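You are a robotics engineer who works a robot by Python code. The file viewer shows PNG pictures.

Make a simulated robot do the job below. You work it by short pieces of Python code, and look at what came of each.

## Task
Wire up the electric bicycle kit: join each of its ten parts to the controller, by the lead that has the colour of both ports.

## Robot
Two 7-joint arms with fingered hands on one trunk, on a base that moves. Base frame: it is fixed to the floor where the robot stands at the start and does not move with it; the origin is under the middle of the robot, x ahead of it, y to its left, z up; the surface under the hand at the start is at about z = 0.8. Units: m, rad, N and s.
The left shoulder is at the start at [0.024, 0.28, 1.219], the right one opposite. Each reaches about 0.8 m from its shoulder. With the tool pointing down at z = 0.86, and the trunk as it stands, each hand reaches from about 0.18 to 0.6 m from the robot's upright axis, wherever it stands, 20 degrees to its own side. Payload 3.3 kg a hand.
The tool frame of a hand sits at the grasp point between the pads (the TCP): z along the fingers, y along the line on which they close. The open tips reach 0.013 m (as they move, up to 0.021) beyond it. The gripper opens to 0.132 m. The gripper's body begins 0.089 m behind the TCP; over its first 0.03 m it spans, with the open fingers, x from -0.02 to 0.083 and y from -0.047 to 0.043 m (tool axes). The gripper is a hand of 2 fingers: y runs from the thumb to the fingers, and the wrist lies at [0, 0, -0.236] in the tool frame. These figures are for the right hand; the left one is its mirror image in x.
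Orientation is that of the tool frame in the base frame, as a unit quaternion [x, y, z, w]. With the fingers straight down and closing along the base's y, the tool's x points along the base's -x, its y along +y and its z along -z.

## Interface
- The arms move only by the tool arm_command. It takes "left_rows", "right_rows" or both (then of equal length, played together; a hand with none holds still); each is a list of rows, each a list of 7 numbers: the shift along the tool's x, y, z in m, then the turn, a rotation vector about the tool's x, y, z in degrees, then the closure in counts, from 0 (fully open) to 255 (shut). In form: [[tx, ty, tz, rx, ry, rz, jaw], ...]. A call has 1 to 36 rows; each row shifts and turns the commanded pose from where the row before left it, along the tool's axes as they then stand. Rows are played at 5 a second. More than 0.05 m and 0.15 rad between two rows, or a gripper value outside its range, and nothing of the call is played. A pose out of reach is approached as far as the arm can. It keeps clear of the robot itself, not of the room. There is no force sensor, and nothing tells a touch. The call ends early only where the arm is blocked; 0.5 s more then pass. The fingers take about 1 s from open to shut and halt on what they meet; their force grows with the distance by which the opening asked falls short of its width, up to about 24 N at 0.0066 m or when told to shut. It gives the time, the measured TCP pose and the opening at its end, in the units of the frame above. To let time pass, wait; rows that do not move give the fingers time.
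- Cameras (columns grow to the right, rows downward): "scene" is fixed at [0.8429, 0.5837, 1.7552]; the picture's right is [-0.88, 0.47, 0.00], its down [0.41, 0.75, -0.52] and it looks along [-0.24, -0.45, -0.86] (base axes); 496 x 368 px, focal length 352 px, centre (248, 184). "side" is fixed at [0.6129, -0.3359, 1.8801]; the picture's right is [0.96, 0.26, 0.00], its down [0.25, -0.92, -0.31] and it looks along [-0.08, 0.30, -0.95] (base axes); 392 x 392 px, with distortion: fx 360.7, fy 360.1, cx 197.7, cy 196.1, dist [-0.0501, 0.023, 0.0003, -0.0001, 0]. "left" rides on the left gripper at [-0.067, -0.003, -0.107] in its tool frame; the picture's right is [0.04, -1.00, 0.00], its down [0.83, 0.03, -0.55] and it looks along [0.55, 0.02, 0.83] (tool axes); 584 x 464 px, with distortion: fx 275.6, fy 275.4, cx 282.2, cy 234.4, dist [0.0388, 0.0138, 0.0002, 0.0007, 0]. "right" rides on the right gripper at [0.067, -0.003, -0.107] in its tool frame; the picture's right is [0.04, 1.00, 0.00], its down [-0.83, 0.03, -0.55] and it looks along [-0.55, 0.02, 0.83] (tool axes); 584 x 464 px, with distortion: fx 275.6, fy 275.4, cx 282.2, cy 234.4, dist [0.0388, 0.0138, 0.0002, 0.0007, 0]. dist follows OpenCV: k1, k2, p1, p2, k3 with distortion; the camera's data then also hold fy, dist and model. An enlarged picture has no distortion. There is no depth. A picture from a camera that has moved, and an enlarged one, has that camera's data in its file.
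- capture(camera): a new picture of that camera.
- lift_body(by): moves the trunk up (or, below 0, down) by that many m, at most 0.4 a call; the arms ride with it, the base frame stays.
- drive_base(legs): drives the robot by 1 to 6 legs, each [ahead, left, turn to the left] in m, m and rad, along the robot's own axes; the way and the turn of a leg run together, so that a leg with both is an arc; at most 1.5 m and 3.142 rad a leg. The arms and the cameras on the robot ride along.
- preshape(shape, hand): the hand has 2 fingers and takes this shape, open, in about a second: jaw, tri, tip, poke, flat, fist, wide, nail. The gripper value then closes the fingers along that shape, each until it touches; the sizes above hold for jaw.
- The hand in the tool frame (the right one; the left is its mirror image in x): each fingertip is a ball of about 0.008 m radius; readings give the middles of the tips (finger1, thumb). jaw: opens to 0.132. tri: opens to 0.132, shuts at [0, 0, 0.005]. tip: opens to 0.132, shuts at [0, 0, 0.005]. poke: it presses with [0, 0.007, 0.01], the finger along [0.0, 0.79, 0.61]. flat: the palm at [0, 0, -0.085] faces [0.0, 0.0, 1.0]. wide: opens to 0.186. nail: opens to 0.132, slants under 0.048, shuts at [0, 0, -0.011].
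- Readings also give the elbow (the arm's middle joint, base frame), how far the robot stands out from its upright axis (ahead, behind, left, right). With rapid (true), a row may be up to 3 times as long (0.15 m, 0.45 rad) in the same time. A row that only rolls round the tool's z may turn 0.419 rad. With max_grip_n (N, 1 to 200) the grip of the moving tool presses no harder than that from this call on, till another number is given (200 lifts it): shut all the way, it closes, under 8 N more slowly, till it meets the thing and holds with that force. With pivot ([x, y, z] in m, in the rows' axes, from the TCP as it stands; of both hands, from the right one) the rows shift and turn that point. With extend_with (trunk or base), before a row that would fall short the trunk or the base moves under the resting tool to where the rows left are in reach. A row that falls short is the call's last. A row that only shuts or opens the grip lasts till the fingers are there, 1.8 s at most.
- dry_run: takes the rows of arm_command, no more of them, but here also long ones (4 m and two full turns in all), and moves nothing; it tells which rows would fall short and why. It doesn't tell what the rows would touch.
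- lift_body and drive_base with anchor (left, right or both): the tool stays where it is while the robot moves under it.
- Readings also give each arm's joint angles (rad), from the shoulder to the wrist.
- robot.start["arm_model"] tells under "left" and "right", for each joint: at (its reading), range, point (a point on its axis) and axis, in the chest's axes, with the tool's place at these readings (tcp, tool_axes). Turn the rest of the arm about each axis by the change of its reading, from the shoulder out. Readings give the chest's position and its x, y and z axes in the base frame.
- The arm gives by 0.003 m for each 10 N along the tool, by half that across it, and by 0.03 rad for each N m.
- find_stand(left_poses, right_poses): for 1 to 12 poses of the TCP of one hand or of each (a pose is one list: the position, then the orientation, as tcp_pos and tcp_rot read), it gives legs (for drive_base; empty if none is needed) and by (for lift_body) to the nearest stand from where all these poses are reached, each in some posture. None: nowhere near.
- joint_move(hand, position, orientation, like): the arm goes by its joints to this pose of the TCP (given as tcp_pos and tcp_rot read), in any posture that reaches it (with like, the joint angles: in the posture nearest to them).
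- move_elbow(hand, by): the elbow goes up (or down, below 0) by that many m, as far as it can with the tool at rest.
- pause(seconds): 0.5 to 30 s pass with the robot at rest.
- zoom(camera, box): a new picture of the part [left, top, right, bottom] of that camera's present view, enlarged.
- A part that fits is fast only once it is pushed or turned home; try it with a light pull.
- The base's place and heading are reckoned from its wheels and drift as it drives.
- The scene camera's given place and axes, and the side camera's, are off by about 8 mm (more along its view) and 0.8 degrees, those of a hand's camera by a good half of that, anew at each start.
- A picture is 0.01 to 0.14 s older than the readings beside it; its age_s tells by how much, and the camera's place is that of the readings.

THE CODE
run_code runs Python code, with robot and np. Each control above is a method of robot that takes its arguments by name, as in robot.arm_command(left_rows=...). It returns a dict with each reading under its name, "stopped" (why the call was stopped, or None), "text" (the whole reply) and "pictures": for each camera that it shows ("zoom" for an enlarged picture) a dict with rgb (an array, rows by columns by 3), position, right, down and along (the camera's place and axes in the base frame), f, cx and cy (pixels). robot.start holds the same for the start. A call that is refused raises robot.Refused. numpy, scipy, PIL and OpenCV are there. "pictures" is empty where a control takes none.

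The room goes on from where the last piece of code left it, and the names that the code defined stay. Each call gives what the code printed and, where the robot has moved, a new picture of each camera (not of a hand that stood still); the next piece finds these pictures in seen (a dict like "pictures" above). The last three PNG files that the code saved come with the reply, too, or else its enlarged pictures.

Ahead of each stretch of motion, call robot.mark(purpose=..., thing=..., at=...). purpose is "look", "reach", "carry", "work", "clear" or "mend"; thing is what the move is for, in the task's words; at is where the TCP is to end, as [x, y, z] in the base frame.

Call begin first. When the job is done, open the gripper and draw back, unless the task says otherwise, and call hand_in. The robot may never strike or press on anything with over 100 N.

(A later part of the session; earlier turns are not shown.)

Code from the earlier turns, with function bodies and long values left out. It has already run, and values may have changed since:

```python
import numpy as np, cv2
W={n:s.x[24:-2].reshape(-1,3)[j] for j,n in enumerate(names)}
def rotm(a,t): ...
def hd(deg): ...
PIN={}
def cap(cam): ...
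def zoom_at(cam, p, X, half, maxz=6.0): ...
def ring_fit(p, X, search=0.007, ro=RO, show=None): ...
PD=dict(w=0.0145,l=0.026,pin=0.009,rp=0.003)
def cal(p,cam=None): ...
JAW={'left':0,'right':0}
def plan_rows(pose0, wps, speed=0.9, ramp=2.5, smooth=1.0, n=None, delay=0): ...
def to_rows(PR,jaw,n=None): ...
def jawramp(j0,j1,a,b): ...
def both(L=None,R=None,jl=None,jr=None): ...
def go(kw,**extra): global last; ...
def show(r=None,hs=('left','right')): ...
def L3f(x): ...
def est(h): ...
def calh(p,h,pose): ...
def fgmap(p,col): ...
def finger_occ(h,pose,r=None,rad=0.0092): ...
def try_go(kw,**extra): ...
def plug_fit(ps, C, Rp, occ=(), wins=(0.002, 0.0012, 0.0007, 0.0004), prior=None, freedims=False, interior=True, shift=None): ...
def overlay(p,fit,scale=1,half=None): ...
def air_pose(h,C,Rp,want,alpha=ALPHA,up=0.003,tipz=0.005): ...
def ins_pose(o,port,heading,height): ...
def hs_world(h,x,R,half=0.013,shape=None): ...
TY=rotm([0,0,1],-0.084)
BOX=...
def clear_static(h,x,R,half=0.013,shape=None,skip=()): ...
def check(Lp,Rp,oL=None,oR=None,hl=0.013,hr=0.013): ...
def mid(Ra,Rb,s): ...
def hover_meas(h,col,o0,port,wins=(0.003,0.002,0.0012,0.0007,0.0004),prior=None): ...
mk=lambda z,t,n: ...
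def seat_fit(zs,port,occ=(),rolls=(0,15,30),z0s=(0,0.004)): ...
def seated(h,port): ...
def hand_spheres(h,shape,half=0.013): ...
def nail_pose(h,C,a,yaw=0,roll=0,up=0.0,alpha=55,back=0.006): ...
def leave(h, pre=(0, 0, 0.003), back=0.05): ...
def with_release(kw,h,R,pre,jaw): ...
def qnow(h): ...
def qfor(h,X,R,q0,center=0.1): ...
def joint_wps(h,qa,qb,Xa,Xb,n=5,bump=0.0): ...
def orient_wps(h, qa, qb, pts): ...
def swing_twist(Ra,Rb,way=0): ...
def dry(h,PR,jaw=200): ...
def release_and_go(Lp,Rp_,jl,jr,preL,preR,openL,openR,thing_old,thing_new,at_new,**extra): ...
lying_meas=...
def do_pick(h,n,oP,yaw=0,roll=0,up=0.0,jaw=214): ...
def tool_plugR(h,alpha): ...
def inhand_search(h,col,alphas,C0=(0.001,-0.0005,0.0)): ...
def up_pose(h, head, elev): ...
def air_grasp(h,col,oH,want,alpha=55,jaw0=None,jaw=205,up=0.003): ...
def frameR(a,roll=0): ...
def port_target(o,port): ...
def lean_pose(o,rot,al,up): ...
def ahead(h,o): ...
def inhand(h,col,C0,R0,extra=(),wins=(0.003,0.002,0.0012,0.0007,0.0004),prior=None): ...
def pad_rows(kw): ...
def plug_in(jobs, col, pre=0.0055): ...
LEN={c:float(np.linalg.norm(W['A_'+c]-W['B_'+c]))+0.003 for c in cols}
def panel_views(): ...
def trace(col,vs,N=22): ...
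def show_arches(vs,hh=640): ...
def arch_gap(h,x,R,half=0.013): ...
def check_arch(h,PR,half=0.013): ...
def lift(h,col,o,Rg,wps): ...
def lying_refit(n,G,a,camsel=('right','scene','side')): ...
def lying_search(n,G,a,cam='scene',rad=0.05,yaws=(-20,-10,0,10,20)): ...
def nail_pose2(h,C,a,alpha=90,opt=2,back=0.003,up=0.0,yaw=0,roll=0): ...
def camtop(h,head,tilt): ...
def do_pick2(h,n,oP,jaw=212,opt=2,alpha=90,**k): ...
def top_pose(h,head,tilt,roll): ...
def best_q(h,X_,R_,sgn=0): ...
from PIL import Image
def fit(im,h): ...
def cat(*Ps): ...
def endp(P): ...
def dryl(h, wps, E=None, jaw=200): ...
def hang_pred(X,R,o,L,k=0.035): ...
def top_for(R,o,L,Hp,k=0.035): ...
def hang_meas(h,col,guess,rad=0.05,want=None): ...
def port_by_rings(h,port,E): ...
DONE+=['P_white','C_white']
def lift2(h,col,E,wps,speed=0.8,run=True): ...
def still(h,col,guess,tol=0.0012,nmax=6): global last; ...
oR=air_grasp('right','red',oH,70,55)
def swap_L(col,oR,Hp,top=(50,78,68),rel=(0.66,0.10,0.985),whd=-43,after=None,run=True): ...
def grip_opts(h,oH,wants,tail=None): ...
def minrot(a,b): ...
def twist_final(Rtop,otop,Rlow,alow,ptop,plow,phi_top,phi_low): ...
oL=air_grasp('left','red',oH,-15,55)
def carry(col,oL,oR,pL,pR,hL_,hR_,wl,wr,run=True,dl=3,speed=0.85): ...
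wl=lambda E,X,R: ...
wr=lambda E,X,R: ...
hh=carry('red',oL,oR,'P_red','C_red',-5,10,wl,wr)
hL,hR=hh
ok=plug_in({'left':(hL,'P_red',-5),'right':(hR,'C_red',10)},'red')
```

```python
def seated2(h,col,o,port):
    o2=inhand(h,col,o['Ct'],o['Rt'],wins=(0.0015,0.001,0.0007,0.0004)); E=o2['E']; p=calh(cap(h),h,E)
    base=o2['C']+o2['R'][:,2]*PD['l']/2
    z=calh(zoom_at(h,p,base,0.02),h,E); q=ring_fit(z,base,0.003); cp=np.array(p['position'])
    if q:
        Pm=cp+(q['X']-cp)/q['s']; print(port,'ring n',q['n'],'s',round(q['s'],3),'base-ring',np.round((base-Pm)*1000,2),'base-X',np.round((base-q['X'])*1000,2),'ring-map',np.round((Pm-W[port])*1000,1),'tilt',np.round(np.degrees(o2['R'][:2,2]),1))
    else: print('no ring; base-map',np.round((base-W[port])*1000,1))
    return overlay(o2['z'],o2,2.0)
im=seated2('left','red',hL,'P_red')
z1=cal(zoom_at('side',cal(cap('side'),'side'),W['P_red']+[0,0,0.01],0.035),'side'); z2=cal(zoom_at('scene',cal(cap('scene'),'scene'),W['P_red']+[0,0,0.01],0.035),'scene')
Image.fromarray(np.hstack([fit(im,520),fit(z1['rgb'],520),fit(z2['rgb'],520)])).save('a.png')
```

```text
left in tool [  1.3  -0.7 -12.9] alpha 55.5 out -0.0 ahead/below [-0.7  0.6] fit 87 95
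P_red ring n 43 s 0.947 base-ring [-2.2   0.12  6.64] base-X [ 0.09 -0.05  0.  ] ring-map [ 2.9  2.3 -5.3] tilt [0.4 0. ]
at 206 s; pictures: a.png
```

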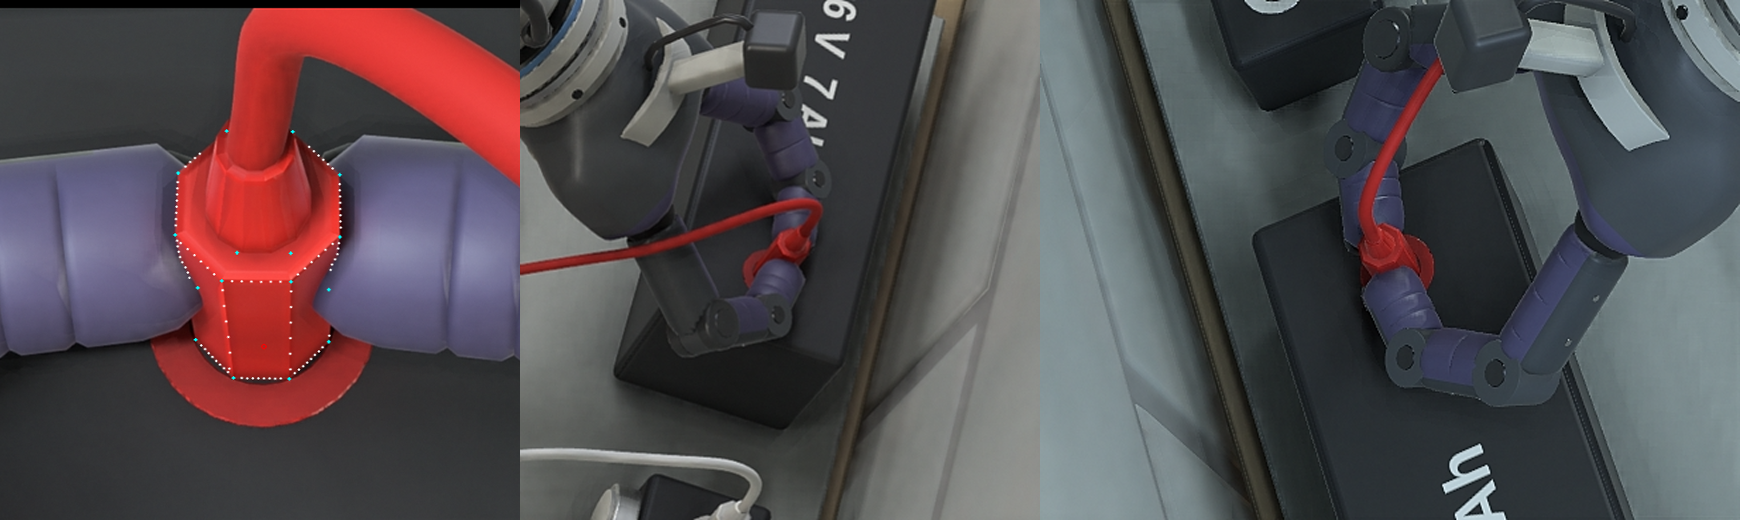

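```python
DONE+=['P_red','C_red']
print({k:(np.round(BOX[k][0],3).tolist(),np.round(BOX[k][1],3).tolist()) for k in('throt','panel','ctrl','table')},np.round(TY,3))
def gaps(h,x,R,half,shape,keys):
    P,r=hs_world(h,x,R,half,shape); Pl=P@TY
    return {n:round(float((np.linalg.norm(Pl-np.clip(Pl,*BOX[n]),axis=1)-r).min())*1000,1) for n in keys}
for h,n in(('right','B_teal'),('left','A_teal')):
  for yaw,roll in((0,0),(0,5),(0,-5),(15,0),(-15,0)):
    Xp,Rg=nail_pose2(h,W[n],PIN[n],90,2,yaw=yaw,roll=roll,up=0.0005)
    print(n,yaw,roll,[gaps(h,Xp,Rg,hf,'nail',('throt','panel','ctrl','table')) for hf in(0.0195,0.017,0.012)])
oB=lying_search('B_teal',W['B_teal'],PIN['B_teal'],cam='side')
z1=cal(zoom_at('side',cal(cap('side'),'side'),W['B_teal']+[0.02,0,0.01],0.08),'side'); z2=cal(zoom_at('scene',cal(cap('scene'),'scene'),W['B_teal']+[0.02,0,0.01],0.08),'scene')
Image.fromarray(np.hstack([fit(z1['rgb'],520),fit(z2['rgb'],520)])).save('a.png')
```

```text
{'throt': ([0.693, -0.318, 0.7], [0.733, -0.178, 0.852]), 'panel': ([0.673, -0.363, 0.7], [0.953, 0.537, 0.808]), 'ctrl': ([0.695, -0.008, 0.7], [0.787, 0.182, 0.852]), 'table': ([0.385, -0.465, 0.7], [0.955, 0.635, 0.8])} [[ 0.996  0.084  0.   ]
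 [-0.084  0.996  0.   ]
 [ 0.     0.     1.   ]]
B_teal 0 0 [{'throt': -12.0, 'panel': -1.5, 'ctrl': 207.7, 'table': 3.3}, {'throt': -12.0, 'panel': -0.5, 'ctrl': 207.7, 'table': 3.3}, {'throt': -12.0, 'panel': 0.6, 'ctrl': 207.7, 'table': 3.3}]
B_teal 0 5 [{'throt': -9.9, 'panel': 1.1, 'ctrl': 210.1, 'table': 1.6}, {'throt': -10.1, 'panel': 1.8, 'ctrl': 210.1, 'table': 1.8}, {'throt': -8.5, 'panel': 3.1, 'ctrl': 210.1, 'table': 2.3}]
B_teal 0 -5 [{'throt': -12.0, 'panel': -4.1, 'ctrl': 205.5, 'table': 1.6}, {'throt': -12.0, 'panel': -3.2, 'ctrl': 205.5, 'table': 1.8}, {'throt': -12.0, 'panel': -1.8, 'ctrl': 205.5, 'table': 2.3}]
B_teal 15 0 [{'throt': -12.0, 'panel': -0.7, 'ctrl': 205.9, 'table': 3.3}, {'throt': -12.0, 'panel': -0.2, 'ctrl': 206.3, 'table': 3.3}, {'throt': -9.6, 'panel': 1.2, 'ctrl': 207.2, 'table': 3.3}]
B_teal -15 0 [{'throt': -12.0, 'panel': -1.5, 'ctrl': 206.7, 'table': 3.3}, {'throt': -12.0, 'panel': -0.4, 'ctrl': 206.7, 'table': 3.3}, {'throt': -11.6, 'panel': 0.6, 'ctrl': 206.7, 'table': 3.3}]
A_teal 0 0 [{'throt': 302.0, 'panel': 0.6, 'ctrl': -7.1, 'table': 3.3}, {'throt': 302.0, 'panel': 1.2, 'ctrl': -5.6, 'table': 3.3}, {'throt': 302.0, 'panel': 2.8, 'ctrl': -2.6, 'table': 3.3}]
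A_teal 0 5 [{'throt': 300.6, 'panel': -2.4, 'ctrl': -10.2, 'table': 1.6}, {'throt': 300.6, 'panel': -2.2, 'ctrl': -8.7, 'table': 1.8}, {'throt': 300.6, 'panel': -0.0, 'ctrl': -5.7, 'table': 2.3}]
A_teal 0 -5 [{'throt': 303.5, 'panel': 3.7, 'ctrl': -3.4, 'table': 1.6}, {'throt': 303.5, 'panel': 4.6, 'ctrl': -1.9, 'table': 1.8}, {'throt': 303.5, 'panel': 5.7, 'ctrl': 1.0, 'table': 2.3}]
A_teal 15 0 [{'throt': 301.8, 'panel': 0.8, 'ctrl': -5.7, 'table': 3.3}, {'throt': 301.8, 'panel': 1.3, 'ctrl': -4.3, 'table': 3.3}, {'throt': 301.8, 'panel': 3.0, 'ctrl': -1.4, 'table': 3.3}]
A_teal -15 0 [{'throt': 304.5, 'panel': 1.2, 'ctrl': -4.6, 'table': 3.3}, {'throt': 304.5, 'panel': 1.6, 'ctrl': -3.2, 'table': 3.3}, {'throt': 304.5, 'panel': 3.7, 'ctrl': -0.3, 'table': 3.3}]
B_teal 0.83 [ 0.618 -0.298  0.806] [-0.066 -0.998  0.005] 59 62
at 206 s; pictures: a.png
```

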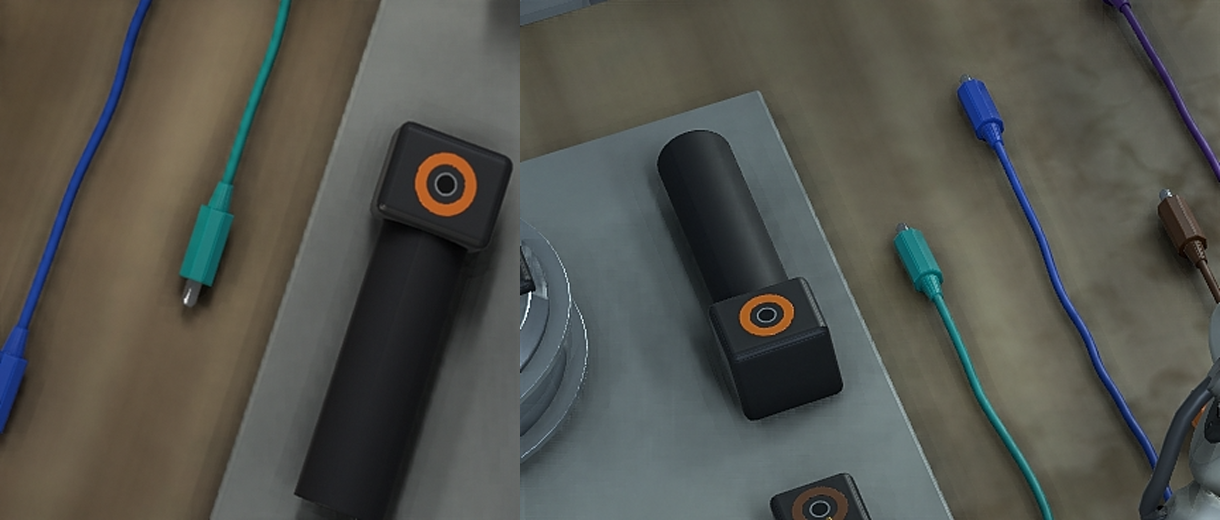

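```python
off=-0.016*TY[:,0] if abs(TY[0,0])>0.9 else None
Xp,Rg=nail_pose2('left',W['A_teal']+off,PIN['A_teal'],90,2,up=0.0005); print(off,Xp,[gaps('left',Xp,Rg,hf,'nail',('panel','ctrl','table')) for hf in(0.032,0.02,0.012)],best_q('left',Xp,Rg,-1))
(EL,wl_)=leave('left',back=0.07); (ER,wr_)=leave('right',back=0.07)
EL=(EL[0]+[0.001,0,0.004],EL[1]); ER=(ER[0]+[0.001,0,0.004],ER[1])
Xh=Xp+[-0.005,0,0.045]
f_,an,tw=swing_twist(EL[1],Rg); print(np.degrees([an,tw]))
Lp=plan_rows(EL,[wl_,(np.array([0.71,0.31,0.94]),f_(0.35,0.3)),(np.array([0.62,0.22,0.91]),f_(0.8,0.75)),(Xh,Rg)])
XwR=np.array([0.56,0.005,0.915]); RwR=camtop('right',50,55)
Rp_=plan_rows(ER,[(wr_[0]-[0,0,0.008],wr_[1],0.7),(np.array([0.63,0.02,0.91]),mid(ER[1],RwR,0.5)),(XwR,RwR)],speed=0.7)
check(Lp,Rp_,hl=0.03,hr=0.016); check_arch('left',Lp); check_arch('right',Rp_)
print(robot.dry_run(**both(Lp,Rp_,212,185))['text'][:250])
Rtop=camtop('left',-20,50); Xtop=np.array([0.648,0.095,1.262])
wps=[(np.array([0.64,0.10,0.95]),camtop('left',60,12)),(np.array([0.66,0.10,1.08]),camtop('left',22,28)),(np.array([0.66,0.10,1.19]),camtop('left',-8,43)),(Xtop,Rtop,0.6)]
print(dryl('left',[(p_,R_) for p_,R_ in zip(Lp[0][2::3],Lp[1][2::3])]+[(Xh,Rg),(Xp,Rg)]+wps))
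Image.fromarray(np.zeros((8,8,3),np.uint8)).save('a.png')
```

```text
[-0.016  0.001 -0.   ] [0.628 0.101 0.8  ] [{'panel': 1.4, 'ctrl': 1.4, 'table': 3.3}, {'panel': 8.1, 'ctrl': 8.6, 'table': 3.3}, {'panel': 14.9, 'ctrl': 13.4, 'table': 3.3}] (array([ 1.6 , -0.04, -2.12,  1.45, -1.03,  0.07, -0.04]), np.float64(0.37), array([0.59, 0.27, 1.21]))
[ 55.908 -91.311]
rows 19 hands gap 69 19 L (10, 'batt', 0) R (1, 'C_red', 0) span 
left arch gap 55 white 0 end 86
right arch gap 14 green 0 end 172
every row is in reach
left fingertips at the last pose, as now bent (base frame): [[0.608, 0.101, 0.848], [0.63, 0.1, 0.849]]
right fingertips at the last pose, as now bent (base frame): [[0.569, 0.0, 0.904], [0.553, 0.014, 0.904]]
left hand would fall short: row 8, 9, 10, 11, 12 (row 8: the arm would meet the other arm
at 206 s; pictures: scene, side, a.png
```

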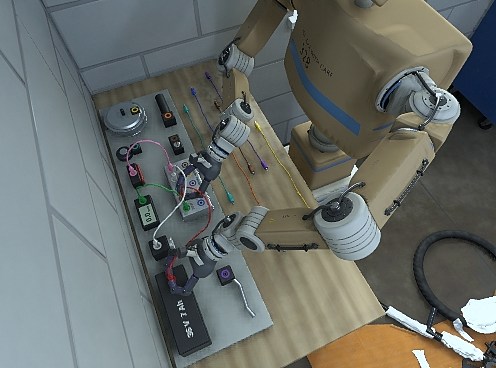

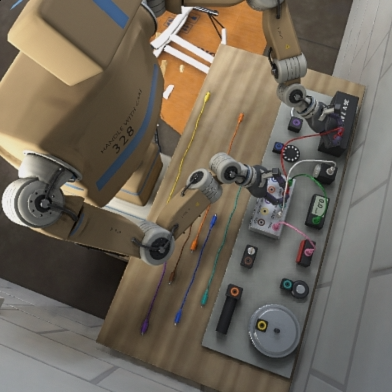

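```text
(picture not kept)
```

```python
r=release_and_go(Lp,Rp_,jawramp(208,165,9,15),jawramp(218,185,5,9),(0.001,0,0.004),(0.001,0,0.004),208,218,'red lead','teal lead',Xh)
if r:
    show(); oP=lying_meas('left','A_teal'); vs=panel_views(); trace('red',vs); trace('white',vs); trace('green',vs)
    Image.fromarray(oP['im']).save('b.png'); im=show_arches(vs); (im if hasattr(im,'save') else Image.fromarray(im)).save('a.png')
```

```text
left [0.6192, 0.0997, 0.8393] w 0.047 tips [[-0.0003, 0.0311, -0.0104], [-0.0004, -0.0321, -0.0111]] q [1.627, 0.012, -1.958, 1.536, -1.196, 0.052, -0.028] elb [0.5897, 0.2842, 1.2211]
right [0.5607, 0.0062, 0.9091] w 0.0358 tips [[-0.0001, 0.026, 0.0049], [-0.001, -0.0271, 0.0052]] q [0.475, 0.625, -1.045, 2.365, -0.6, -0.918, 2.69] elb [0.3645, -0.3861, 1.0027]
t 212.2
A_teal vs map [-0.08  0.88  0.24] yaw 0.2 91 91
red cost 15 apex [0.847 0.253 0.951] quarter [0.741 0.109 0.945] mid [0.752 0.208 0.938] 3q [0.831 0.246 0.948]
white cost 11 apex [0.758 0.085 0.976] quarter [0.755 0.026 0.954] mid [0.773 0.113 0.969] 3q [0.844 0.147 0.948]
green cost 3 apex [0.836 0.061 0.979] quarter [0.793 0.088 0.949] mid [0.846 0.053 0.977] 3q [0.877 0.019 0.936]
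at 212 s; pictures: scene, right, left, side, b.png, a.png
```

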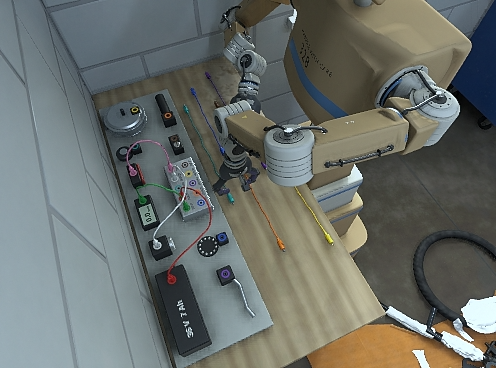

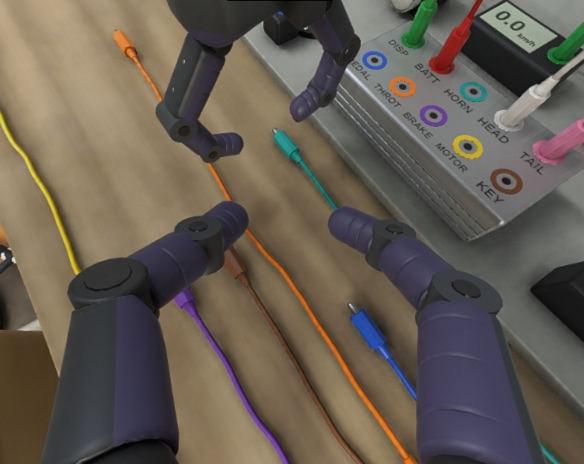

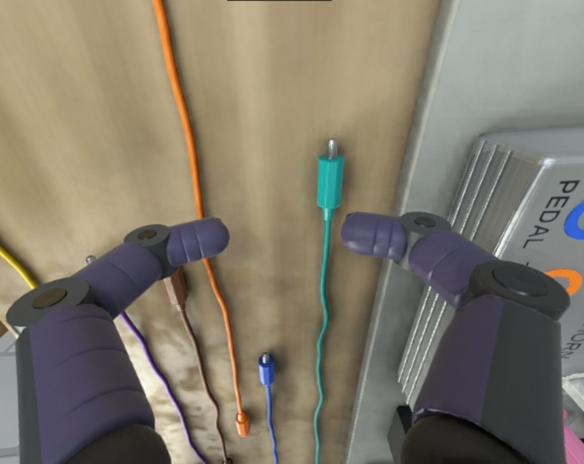

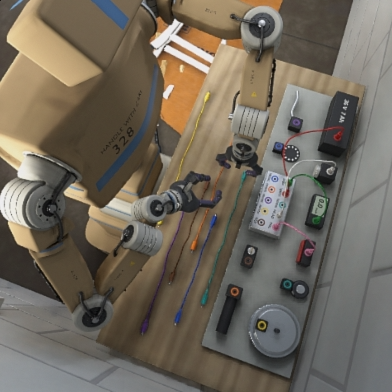

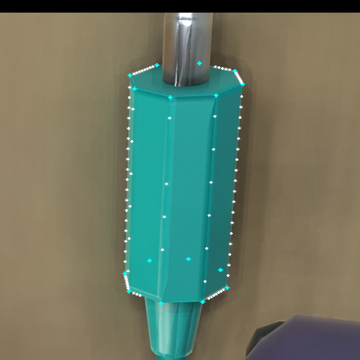

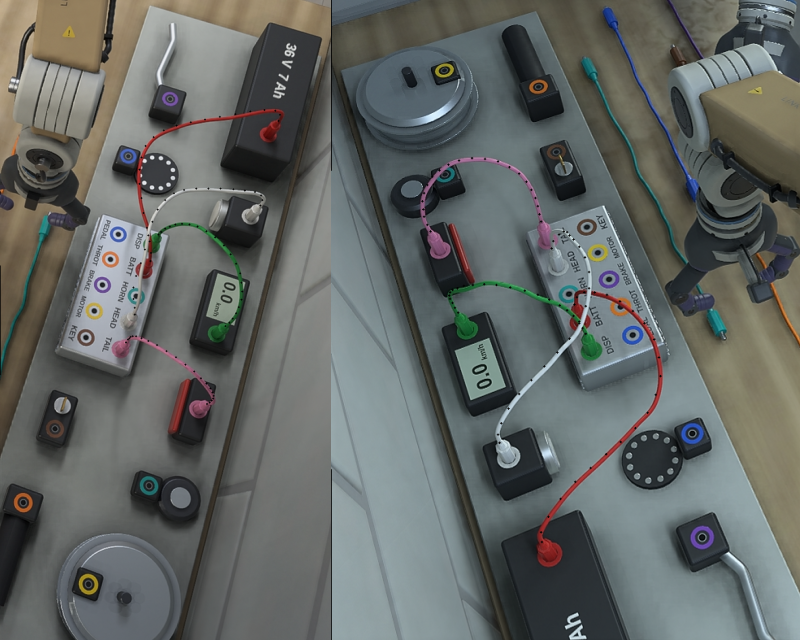

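```python
oP2=dict(oP); oP2['C']=oP['C']-0.0155*TY[:,0]
oL,Xp,Rg=do_pick2('left','A_teal',oP2,jaw=165,opt=2,up=-0.0003); Image.fromarray(oL['im']).save('a.png'); show(hs=('left',))
```

```text
pinch: width 0.0062 [[-0.0001, 0.009, -0.0114], [0.0004, -0.0167, -0.0113]] off [1.  0.3 1.5]
left in tool [-3.3 -2.  -0.3] alpha -127.9 out -0.0 ahead/below [10.8 -4.1] fit 27 46
left [0.6292, 0.103, 0.8014] w 0.0062 tips [[-0.0001, 0.009, -0.0114], [0.0004, -0.0167, -0.0113]] q [1.543, 0.003, -2.016, 1.428, -1.124, 0.014, -0.108] elb [0.5879, 0.2831, 1.1982]
t 215.6
at 216 s; pictures: scene, left, side, a.png
```

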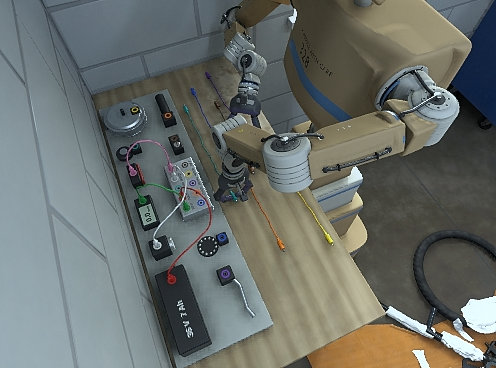

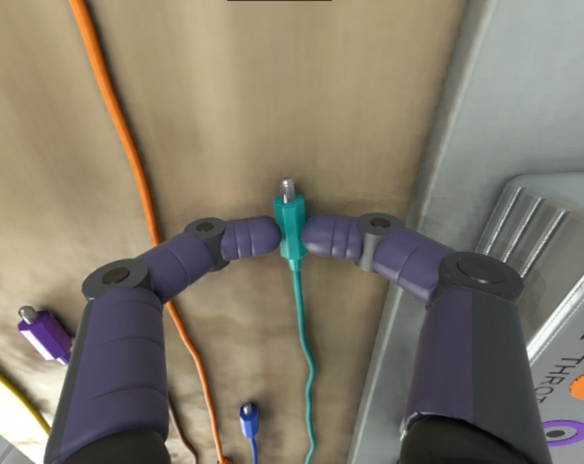

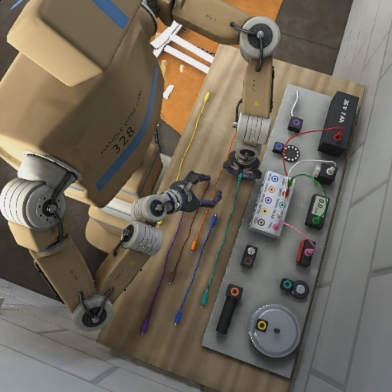

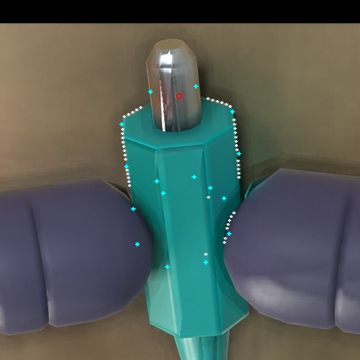

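```python
def inhand_multi(h,col,C0,R0,yaws=(0,-6,6),rolls=(0,15,30),dys=(0,-0.002,0.002)):
    E=est(h); p=calh(cap(h),h,E); z=calh(zoom_at(h,p,E[0]+E[1]@C0,0.022),h,E); fgmap(z,col); bo=None; occ=finger_occ(h,E)
    for yw in yaws:
      for rl in rolls:
        for dy in dys:
          o=plug_fit([z],E[0]+E[1]@(C0+[0,dy,0]),E[1]@rotm([0,0,1],np.radians(yw))@R0@rotm([0,0,1],np.radians(rl)),occ=occ,wins=(0.0015,0.001,0.0007,0.0004),prior=np.array([0.003,0.003,0.003,0.1,0.1,0.2]))
          if bo is None or o['inl']>bo['inl']: bo=o
    o=bo; o['Ct']=E[1].T@(o['C']-E[0]); o['Rt']=E[1].T@o['R']; o['E']=E; o['z']=z; a=o['Rt'][:,2]; sg=1 if h=='right' else -1
    o['alpha']=np.degrees(np.arctan2(-sg*a[0],a[2])); o['im']=overlay(z,o,1.2)
    print(h,'in tool',np.round(o['Ct']*1000,1),'alpha',round(o['alpha'],1),'out',round(np.degrees(a[1]),1),'ahead/below',np.round(np.array(ahead(h,o))*1000,1),'fit',o['inl'],o['n']); return o
oL=inhand_multi('left','teal',np.array([-0.0027,-0.002,-0.0064]),tool_plugR('left',-90)); Image.fromarray(oL['im']).save('a.png')
```

```text
left in tool [-1.6 -2.8 -6. ] alpha -90.7 out 4.3 ahead/below [5.4 1.8] fit 62 64
at 216 s; pictures: a.png
```

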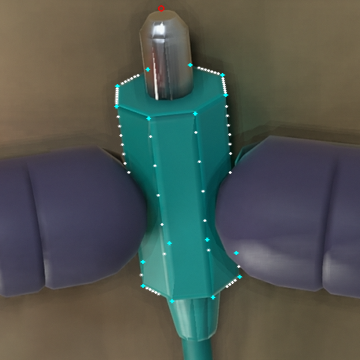

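```python
Rtop=camtop('left',-20,50); Xtop=np.array([0.648,0.085,1.272])
wps=[(np.array([0.64,0.09,0.95]),camtop('left',62,14)),(np.array([0.66,0.085,1.08]),camtop('left',25,30)),(np.array([0.66,0.085,1.19]),camtop('left',-8,44),0.8),(Xtop,Rtop,0.5)]
r=lift2('left','teal',oL['E'],wps)
if r:
    show(hs=('left',)); Image.fromarray(cap('right')['rgb']).save('b.png')
```

```text
NOT RUN 28 left hand would fall short: row 13, 14, 15, 16 (row 13: the arm would meet the robot's body; short by 0.007 m and 0.035 rad; another posture of the arm reaches the last pose; with extend_with the robot looks for a place from which the rows are in rea
at 216 s; pictures: scene, side
```

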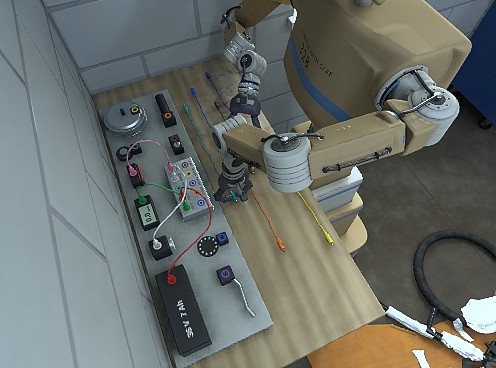

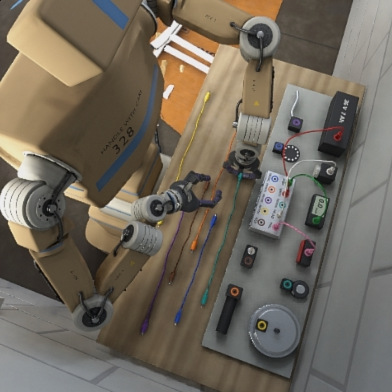

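```python
for wps in ([(np.array([0.64,0.11,0.95]),camtop('left',50,8)),(np.array([0.66,0.12,1.08]),camtop('left',10,26)),(np.array([0.66,0.10,1.19]),camtop('left',-12,43),0.8),(Xtop,Rtop,0.5)],
            [(np.array([0.64,0.12,0.95]),camtop('left',40,5)),(np.array([0.66,0.13,1.08]),camtop('left',0,24)),(np.array([0.66,0.10,1.19]),camtop('left',-15,42),0.8),(Xtop,Rtop,0.5)]):
    r=lift2('left','teal',oL['E'],wps)
    if r: break
if r:
    show(hs=('left',)); Image.fromarray(cap('right')['rgb']).save('b.png')
```

```text
left [0.6481, 0.0855, 1.2716] w 0.0056 tips [[-0.0002, 0.0077, -0.0113], [0.0006, -0.0159, -0.011]] q [2.772, 0.264, -1.702, 2.066, -1.185, 0.201, -1.457] elb [0.4189, 0.3691, 1.4854]
t 221.8
at 222 s; pictures: scene, left, side, b.png
```

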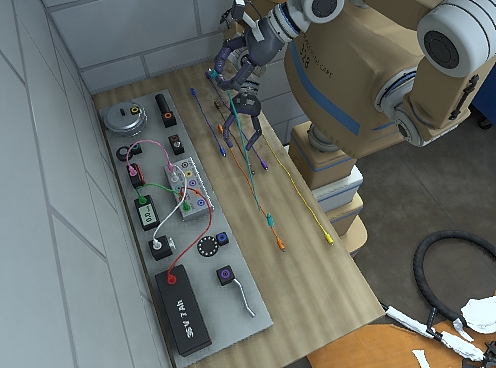

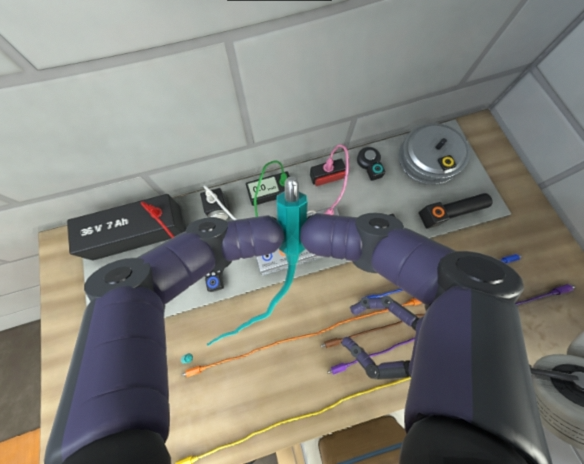

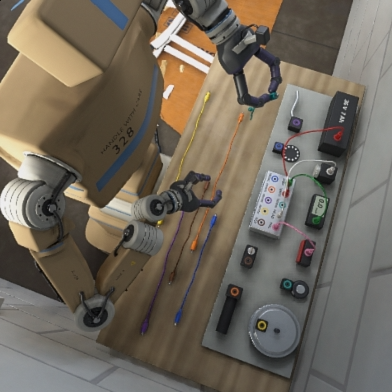

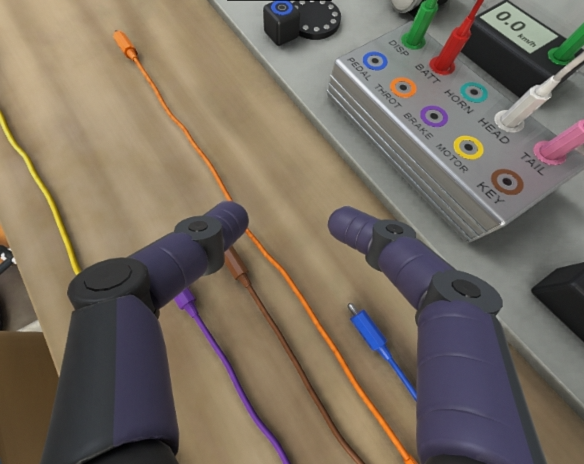

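```python
last=robot.pause(seconds=4.0)
ims=[cap('right')['rgb'] for i in range(4)]
Image.fromarray(np.vstack([np.hstack(ims[:2]),np.hstack(ims[2:])])).save('a.png'); show(hs=('left',))
```

```text
left [0.6481, 0.0855, 1.2714] w 0.0045 tips [[-0.0002, 0.0077, -0.0113], [0.0006, -0.0159, -0.011]] q [2.772, 0.264, -1.702, 2.066, -1.185, 0.201, -1.456] elb [0.4189, 0.3691, 1.4854]
t 230.0
at 231 s; pictures: scene, side, a.png
```

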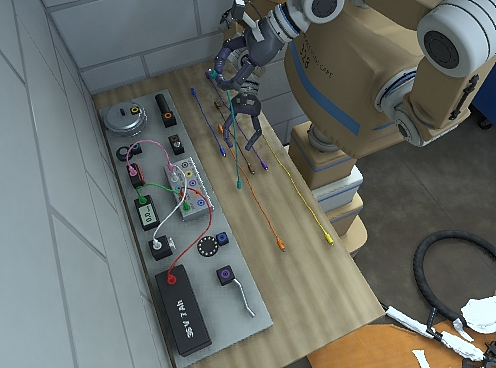

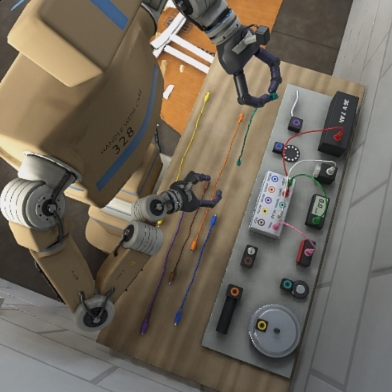

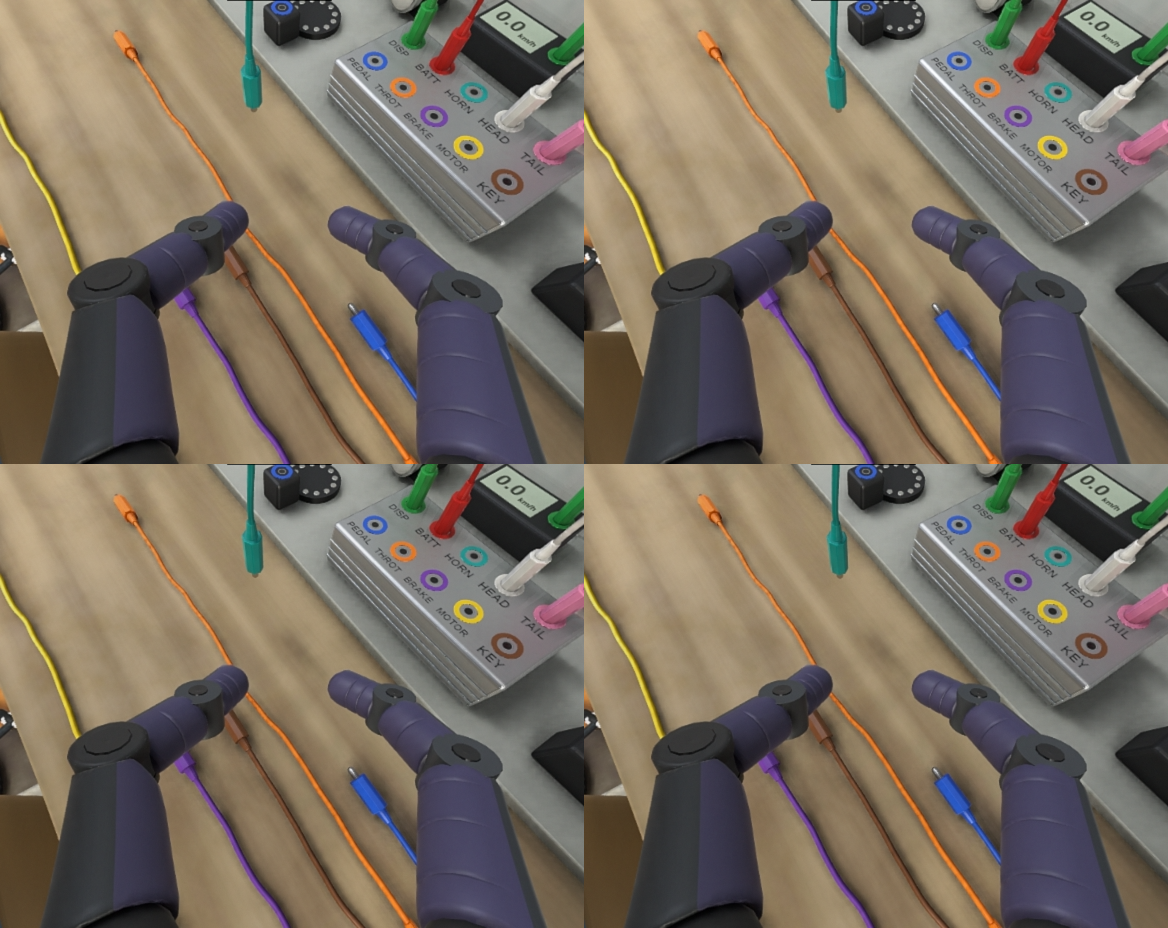

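```python
oH=still('right','teal',np.array([0.612,0.095,0.88]))
oR=None
if oH:
    for want in (52,30,75):
        Xa,Ra,da=air_pose('right',oH['C'],oH['R'],want,55,0.003,0.005); t=dryl('right',[(Xa-0.028*da+[0,0,0.006],Ra),(Xa,Ra)]); print(want,round(np.degrees(np.arctan2(da[1],da[0]))),t)
        if t=='ok':
            oR=air_grasp('right','teal',oH,want,55,jaw=200); break
if oR: Image.fromarray(np.hstack([oR['im'],fit(cap('left')['rgb'],oR['im'].shape[0])])).save('a.png'); print(oR['closed']); show()
```

```text
hanging teal score 0.86 [0.617 0.105 0.876] vs guess [ 5. 10. -4.] tilt [1.7 1.2] flat 23 124 124 sd [ 0.2  0.3  0.3  4.7  2.6 10.6]
hanging teal score 0.88 [0.617 0.105 0.876] vs guess [-0. -0.  0.] tilt [1.8 1.3] flat 23 125 125 sd [ 0.3  0.2  0.3  3.2  4.1 10.4]
52 68 ok
right in tool [-4.1  0.9  5.3] alpha 55.1 out 0.4 ahead/below [-2.3  3.1] fit 112 112
heading 68 nudge [-1.6  0.9 -1.4]
width 0.0088 [[-0.0002, 0.012, 0.0044], [-0.0004, -0.0111, 0.0048]]
right in tool [-2.   0.7  5.4] alpha 55.0 out -1.3 ahead/below [-0.3  1.8] fit 79 86
True
left [0.6473, 0.086, 1.2715] w 0.0046 tips [[-0.0002, 0.0077, -0.0113], [0.0006, -0.0159, -0.011]] q [2.773, 0.264, -1.702, 2.068, -1.185, 0.202, -1.456] elb [0.4189, 0.3691, 1.4854]
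right [0.6154, 0.0983, 0.8823] w 0.0088 tips [[-0.0002, 0.012, 0.0044], [-0.0004, -0.0111, 0.0048]] q [0.668, 0.34, -1.084, 1.841, -0.691, -0.513, 2.468] elb [0.4243, -0.319, 1.0041]
t 236.1
at 236 s; pictures: scene, right, side, a.png
```

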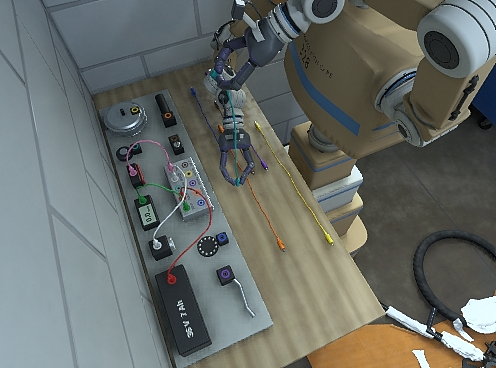

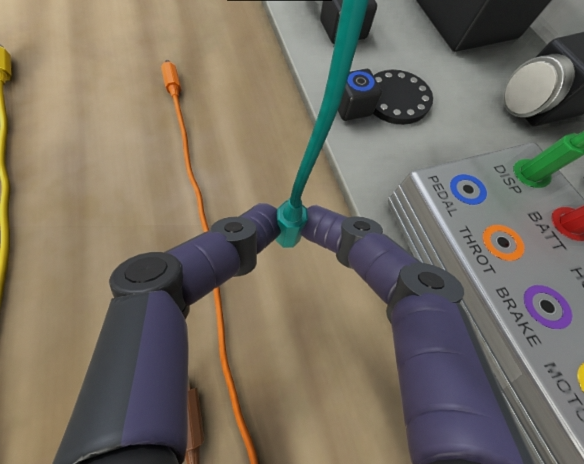

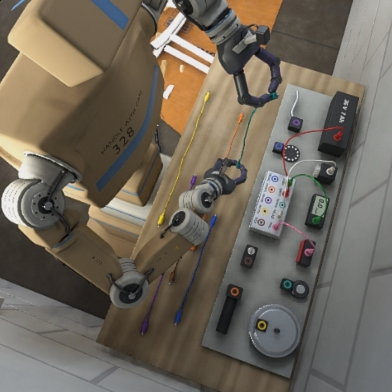

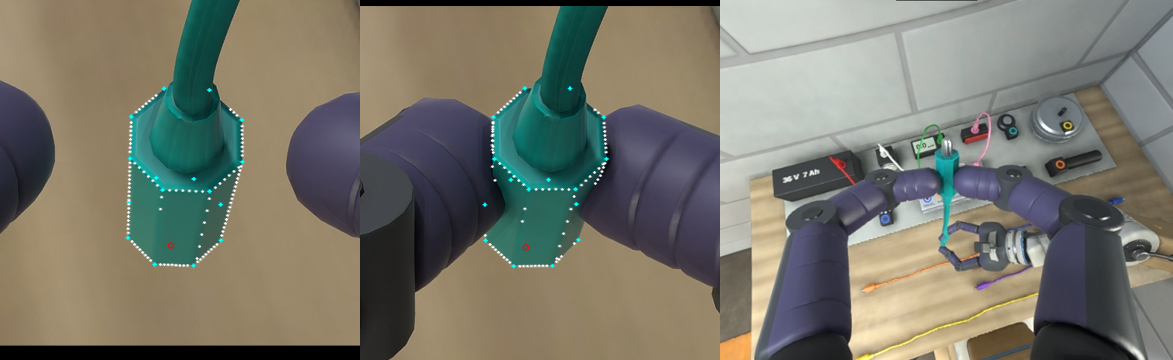

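```python
def swap_L(col,oR,Hp,top=(50,78,68),rel=(0.66,0.10,0.985),whd=-43,after=None,run=True,shape='nail',dx=0.0):
    global last
    EL=est('left'); ER=est('right'); Hp=np.array(Hp); Rt2=top_pose('right',*top); X2,th=top_for(Rt2,oR,LEN[col],Hp); D=np.array([dx,0,0])
    Rp_=plan_rows(ER,[(np.array([0.645,0.03,0.95])+D,mid(ER[1],Rt2,0.15)),(X2*[1,1,0]+[-0.01,-0.01,min(1.09,X2[2]-0.08)],mid(ER[1],Rt2,0.6)),(X2,Rt2)],speed=0.8)
    w=[(np.array([0.67,0.14,1.15])+D,camtop('left',-15,35)),(np.array([0.665,0.135,1.04])+D,camtop('left',-15,30)),(np.array(rel)+D,camtop('left',-15,30))]
    if EL[0][2]<1.2: w=w[1:]
    Lp=plan_rows(EL,w,speed=0.7,n=len(Rp_[0])-1)
    R0=camtop('left',whd,55); Xw=Hp+[0,0,0.003]+(0.0115*R0[:,2]-0.065*hd(whd) if shape=='nail' else -0.005*R0[:,2]-0.056*hd(whd))+[0,0,0.02]
    def second(E): return plan_rows(E,[((w[-1][0]+Xw)/2+[-0.008,0.012,0],mid(w[-1][1],R0,0.5)),(Xw,R0)],speed=0.7)
    L2=second(endp(Lp)); n=len(Lp[0])-1
    t=robot.dry_run(**both(cat(Lp,L2),Rp_,255,255))['text']; print(L3f(X2),L3f(Xw),t[:150].split('fingertips')[0]); check(Lp,Rp_)
    if after: print('after',dryl('right',[(p_,R_) for p_,R_ in zip(Rp_[0][2::3],Rp_[1][2::3])]+[(X2,Rt2)]+after(X2,Rt2)))
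    if 'every row is in reach' not in t or not run: return None
    robot.mark(purpose='carry',thing=col+' lead',at=L3f(X2)); go(both(Lp,Rp_,255,255)); show()
    robot.mark(purpose='reach',thing=col+' lead',at=L3f(Xw))
    if shape!=last['left_shape']:
        last=robot.preshape(shape=shape,hand='left'); JAW['left']=0
        return try_go({'left_rows':to_rows(second(est('left')),jawramp(0,185,0,5))})
    return try_go({'left_rows':[[0]*6+[185.0]]+to_rows(second(est('left')),185)})
oJL=dict(Ct=np.array([0.002,0,0.006]),Rt=tool_plugR('left',55))
for hh in (-12,-8,-5,-2,2):
    X_,R_=ins_pose(oJL,W['C_teal'],hh,-0.01); print(hh,[round(clear_static('left',X_,R_,hf,'jaw')[0]*1000,1) for hf in(0.0115,0.013,0.016)],clear_static('left',X_,R_,0.013,'jaw')[1],best_q('left',X_,R_,-1))
for hh in (-20,-10,0,10,20,30):
    X_,R_=ins_pose(oR,W['P_teal'],hh,-0.01); print(hh,clear_static('right',X_,R_),arch_gap('right',X_,R_),best_q('right',X_,R_,1))
XiR,RiR=ins_pose(oR,W['P_teal'],0,0.02)
aft=lambda X2,R2:[(np.array([0.73,-0.12,1.08]),mid(R2,RiR,0.5)),(XiR+[-0.04,0,0.04],RiR),(XiR,RiR)]
Hp=np.array([0.65,-0.005,0.89])
swap_L('teal',oR,Hp,after=aft,run=False,shape='jaw')
Image.fromarray(np.zeros((8,8,3),np.uint8)).save('a.png')
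```

```text
-12 [np.float64(-1.9), np.float64(-2.8), np.float64(-4.7)] C_red (array([ 1.21,  0.07, -1.73,  1.51, -0.65, -1.23, -2.4 ]), np.float64(0.48), array([0.57, 0.3 , 1.11]))
-8 [np.float64(0.2), np.float64(-0.7), np.float64(-2.9)] C_red (array([ 1.12,  0.06, -1.63,  1.47, -0.58, -1.33, -2.55]), np.float64(0.45), array([0.56, 0.3 , 1.08]))
-5 [np.float64(1.7), np.float64(0.7), np.float64(-1.4)] C_red (array([ 1.12,  0.01, -1.6 ,  1.42, -0.7 , -1.36, -2.42]), np.float64(0.41), array([0.56, 0.28, 1.08]))
-2 [np.float64(3.0), np.float64(2.0), np.float64(0.0)] C_red (array([ 1.06,  0.  , -1.55,  1.4 , -0.55, -1.42, -2.59]), np.float64(0.4), array([0.55, 0.28, 1.07]))
2 [np.float64(2.4), np.float64(1.2), np.float64(-1.2)] C_white (array([ 1.03, -0.05, -1.52,  1.34, -0.55, -1.48, -2.58]), np.float64(0.36), array([0.55, 0.27, 1.07]))
-20 (np.float64(0.00620246368747613), 'horn') (np.float64(0.0602906295470012), 'pink') (array([ 0.69,  0.24, -1.1 ,  1.36,  0.58, -1.15,  2.3 ]), np.float64(0.65), array([ 0.44, -0.29,  1.  ]))
-10 (np.float64(0.00620246368747613), 'horn') (np.float64(0.07225870827795212), 'pink') (array([ 0.6 ,  0.33, -0.92,  1.47,  0.31, -1.03,  2.29]), np.float64(0.71), array([ 0.42, -0.31,  0.99]))
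0 (np.float64(0.00620246368747613), 'horn') (np.float64(0.08267532007806006), 'pink') (array([ 0.51,  0.36, -0.7 ,  1.52, -0.  , -0.89,  2.27]), np.float64(0.74), array([ 0.4 , -0.32,  0.98]))
10 (np.float64(0.00620246368747613), 'horn') (np.float64(0.09070321485834563), 'pink') (array([ 0.47,  0.37, -0.5 ,  1.5 , -0.31, -0.75,  2.23]), np.float64(0.77), array([ 0.39, -0.33,  0.98]))
20 (np.float64(0.00620246368747613), 'horn') (np.float64(0.09378879900404036), 'pink') (array([ 0.49,  0.36, -0.35,  1.41, -0.58, -0.61,  2.17]), np.float64(0.76), array([ 0.4 , -0.33,  0.98]))
30 (np.float64(0.00620246368747613), 'horn') (np.float64(0.09550492180956008), 'pink') (array([ 0.68,  0.55, -0.66,  1.3 , -0.64, -0.3 ,  2.35]), np.float64(0.65), array([ 0.42, -0.38,  1.03]))
[0.7245, -0.0171, 1.222] [0.606, 0.036, 0.9159] every row is in reach
left 
rows 14 hands gap 113 7 L (143, 'ctrl', 14) R (69, 'ctrl', 0) span 
after ok
at 236 s; pictures: scene, side, a.png
```

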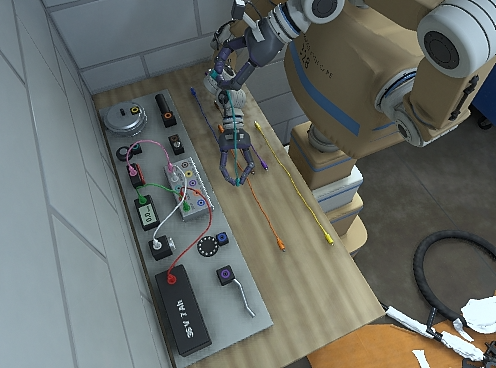

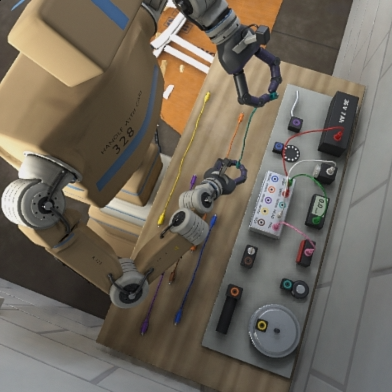

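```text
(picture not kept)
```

```python
r=swap_L('teal',oR,Hp,shape='jaw')
if r:
    show(hs=('left',)); Image.fromarray(cap('left')['rgb']).save('a.png')
```

```text
[0.7245, -0.0171, 1.222] [0.606, 0.036, 0.9159] every row is in reach
left 
rows 14 hands gap 113 7 L (143, 'ctrl', 14) R (69, 'ctrl', 0) span 
left [0.6592, 0.0989, 0.9836] w 0.0039 tips [[0.0007, 0.0083, -0.0098], [0.0006, -0.0159, -0.011]] q [2.161, 0.044, -2.033, 2.124, -1.07, -0.229, -1.281] elb [0.5496, 0.2972, 1.3679]
right [0.7238, -0.0168, 1.2225] w 0.0081 tips [[-0.0009, 0.0117, 0.0056], [-0.0004, -0.0111, 0.0048]] q [1.295, 0.621, -0.78, 2.091, -0.897, -0.361, 2.107] elb [0.4789, -0.4023, 1.1659]
t 240.1
left [0.6075, 0.0377, 0.9182] w 0.035 tips [[-0.0005, 0.0257, 0.0053], [0.0005, -0.0274, 0.0049]] q [1.887, -0.108, -2.546, 2.299, -0.117, -1.255, -2.098] elb [0.5791, 0.259, 1.2823]
t 243.9
at 244 s; pictures: scene, right, left, side, a.png
```

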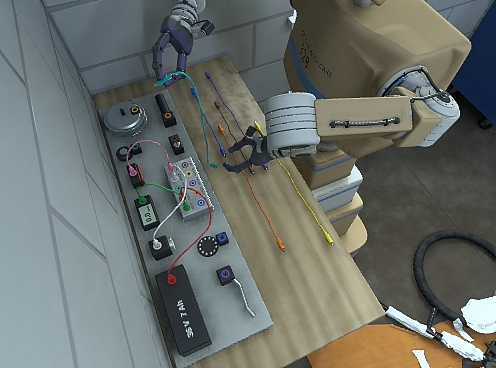

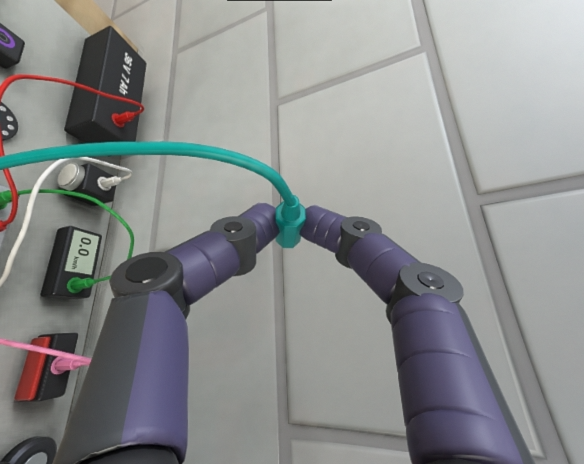

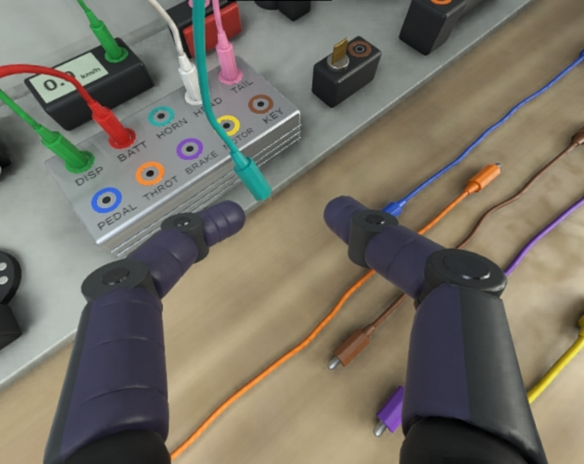

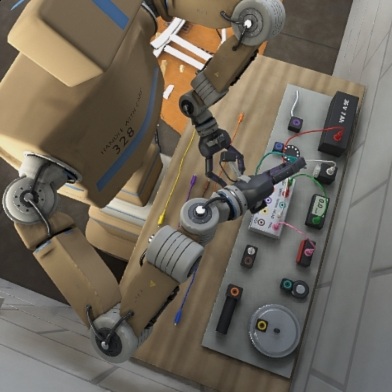

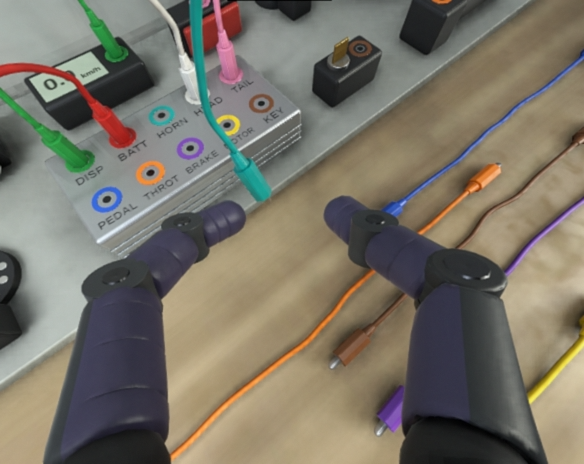

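```python
oH=still('left','teal',np.array([0.65,0.012,0.88]))
if oH:
    XiL,RiL=ins_pose(oJL,W['C_teal'],-1,0.02)
    grip_opts('left',oH,(-10,-35,-60),lambda X,R:[(XiL-0.07*hd(-1)+[0,0,0.005],mid(R,RiL,0.8)),(XiL,RiL)])
    Image.fromarray(oH['im']).save('a.png')
```

```text
hanging teal score 0.8 [0.657 0.007 0.884] vs guess [ 7. -4.  5.] tilt [-23.9  -9.8] flat 39 113 125 sd [ 0.4  0.1  0.5  3.8  6.7 10.9]
hanging teal score 0.79 [0.657 0.007 0.884] vs guess [ 0. -0. -0.] tilt [-23.8  -9.9] flat 39 113 125 sd [ 0.2  0.1  0.6  4.9  6.2 10.8]
-10 -11 [0.6554, 0.0092, 0.8912] [ 0.5  -0.25 -0.83] left hand would fall short: row 1, 3 (row 1: the arm can't take that pose from this posture 42 ctrl
-35 -55 [0.6568, 0.0118, 0.8901] [ 0.23 -0.76 -0.6 ] ok 29 ctrl
at 246 s; pictures: scene, side, a.png
```

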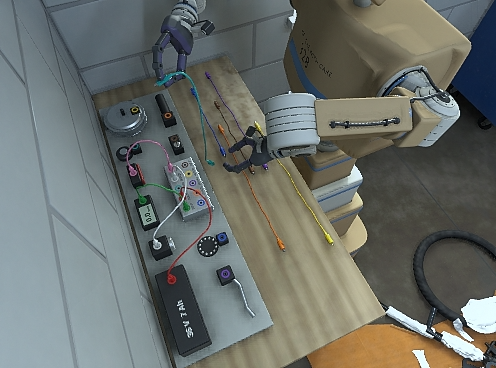

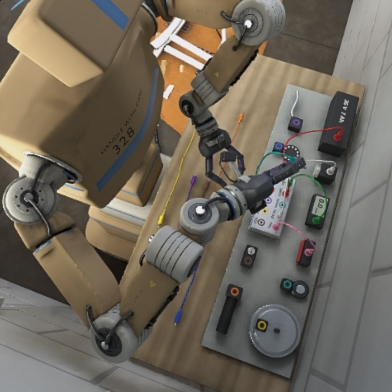

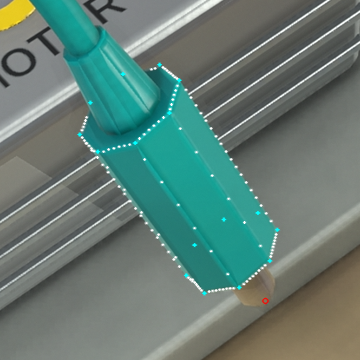

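```python
oL=air_grasp('left','teal',oH,-55,55,jaw=200,up=0.004)
if oL: Image.fromarray(oL['im']).save('a.png'); print(oL['closed']); show()
```

```text
left in tool [ 1.1 -0.2  9.9] alpha 54.0 out -0.0 ahead/below [4.1 4.1] fit 115 115
heading -55 nudge [-2.1 -0.2  2.6]
width 0.0107 [[0.0, 0.0122, 0.004], [-0.0003, -0.0105, 0.003]]
left in tool [3.2 1.  5.6] alpha 54.2 out -1.0 ahead/below [-0.2  4. ] fit 89 93
True
left [0.6584, 0.009, 0.8896] w 0.0107 tips [[0.0, 0.0122, 0.004], [-0.0003, -0.0105, 0.003]] q [1.566, 0.424, -2.227, 1.871, 0.021, -0.284, -2.615] elb [0.5806, 0.4055, 1.1984]
right [0.7232, -0.0167, 1.2215] w 0.0086 tips [[0.0, 0.0109, 0.0037], [-0.0004, -0.0111, 0.0048]] q [1.302, 0.628, -0.792, 2.094, -0.887, -0.361, 2.11] elb [0.4821, -0.4031, 1.1698]
t 251.2
at 251 s; pictures: scene, left, side, a.png
```

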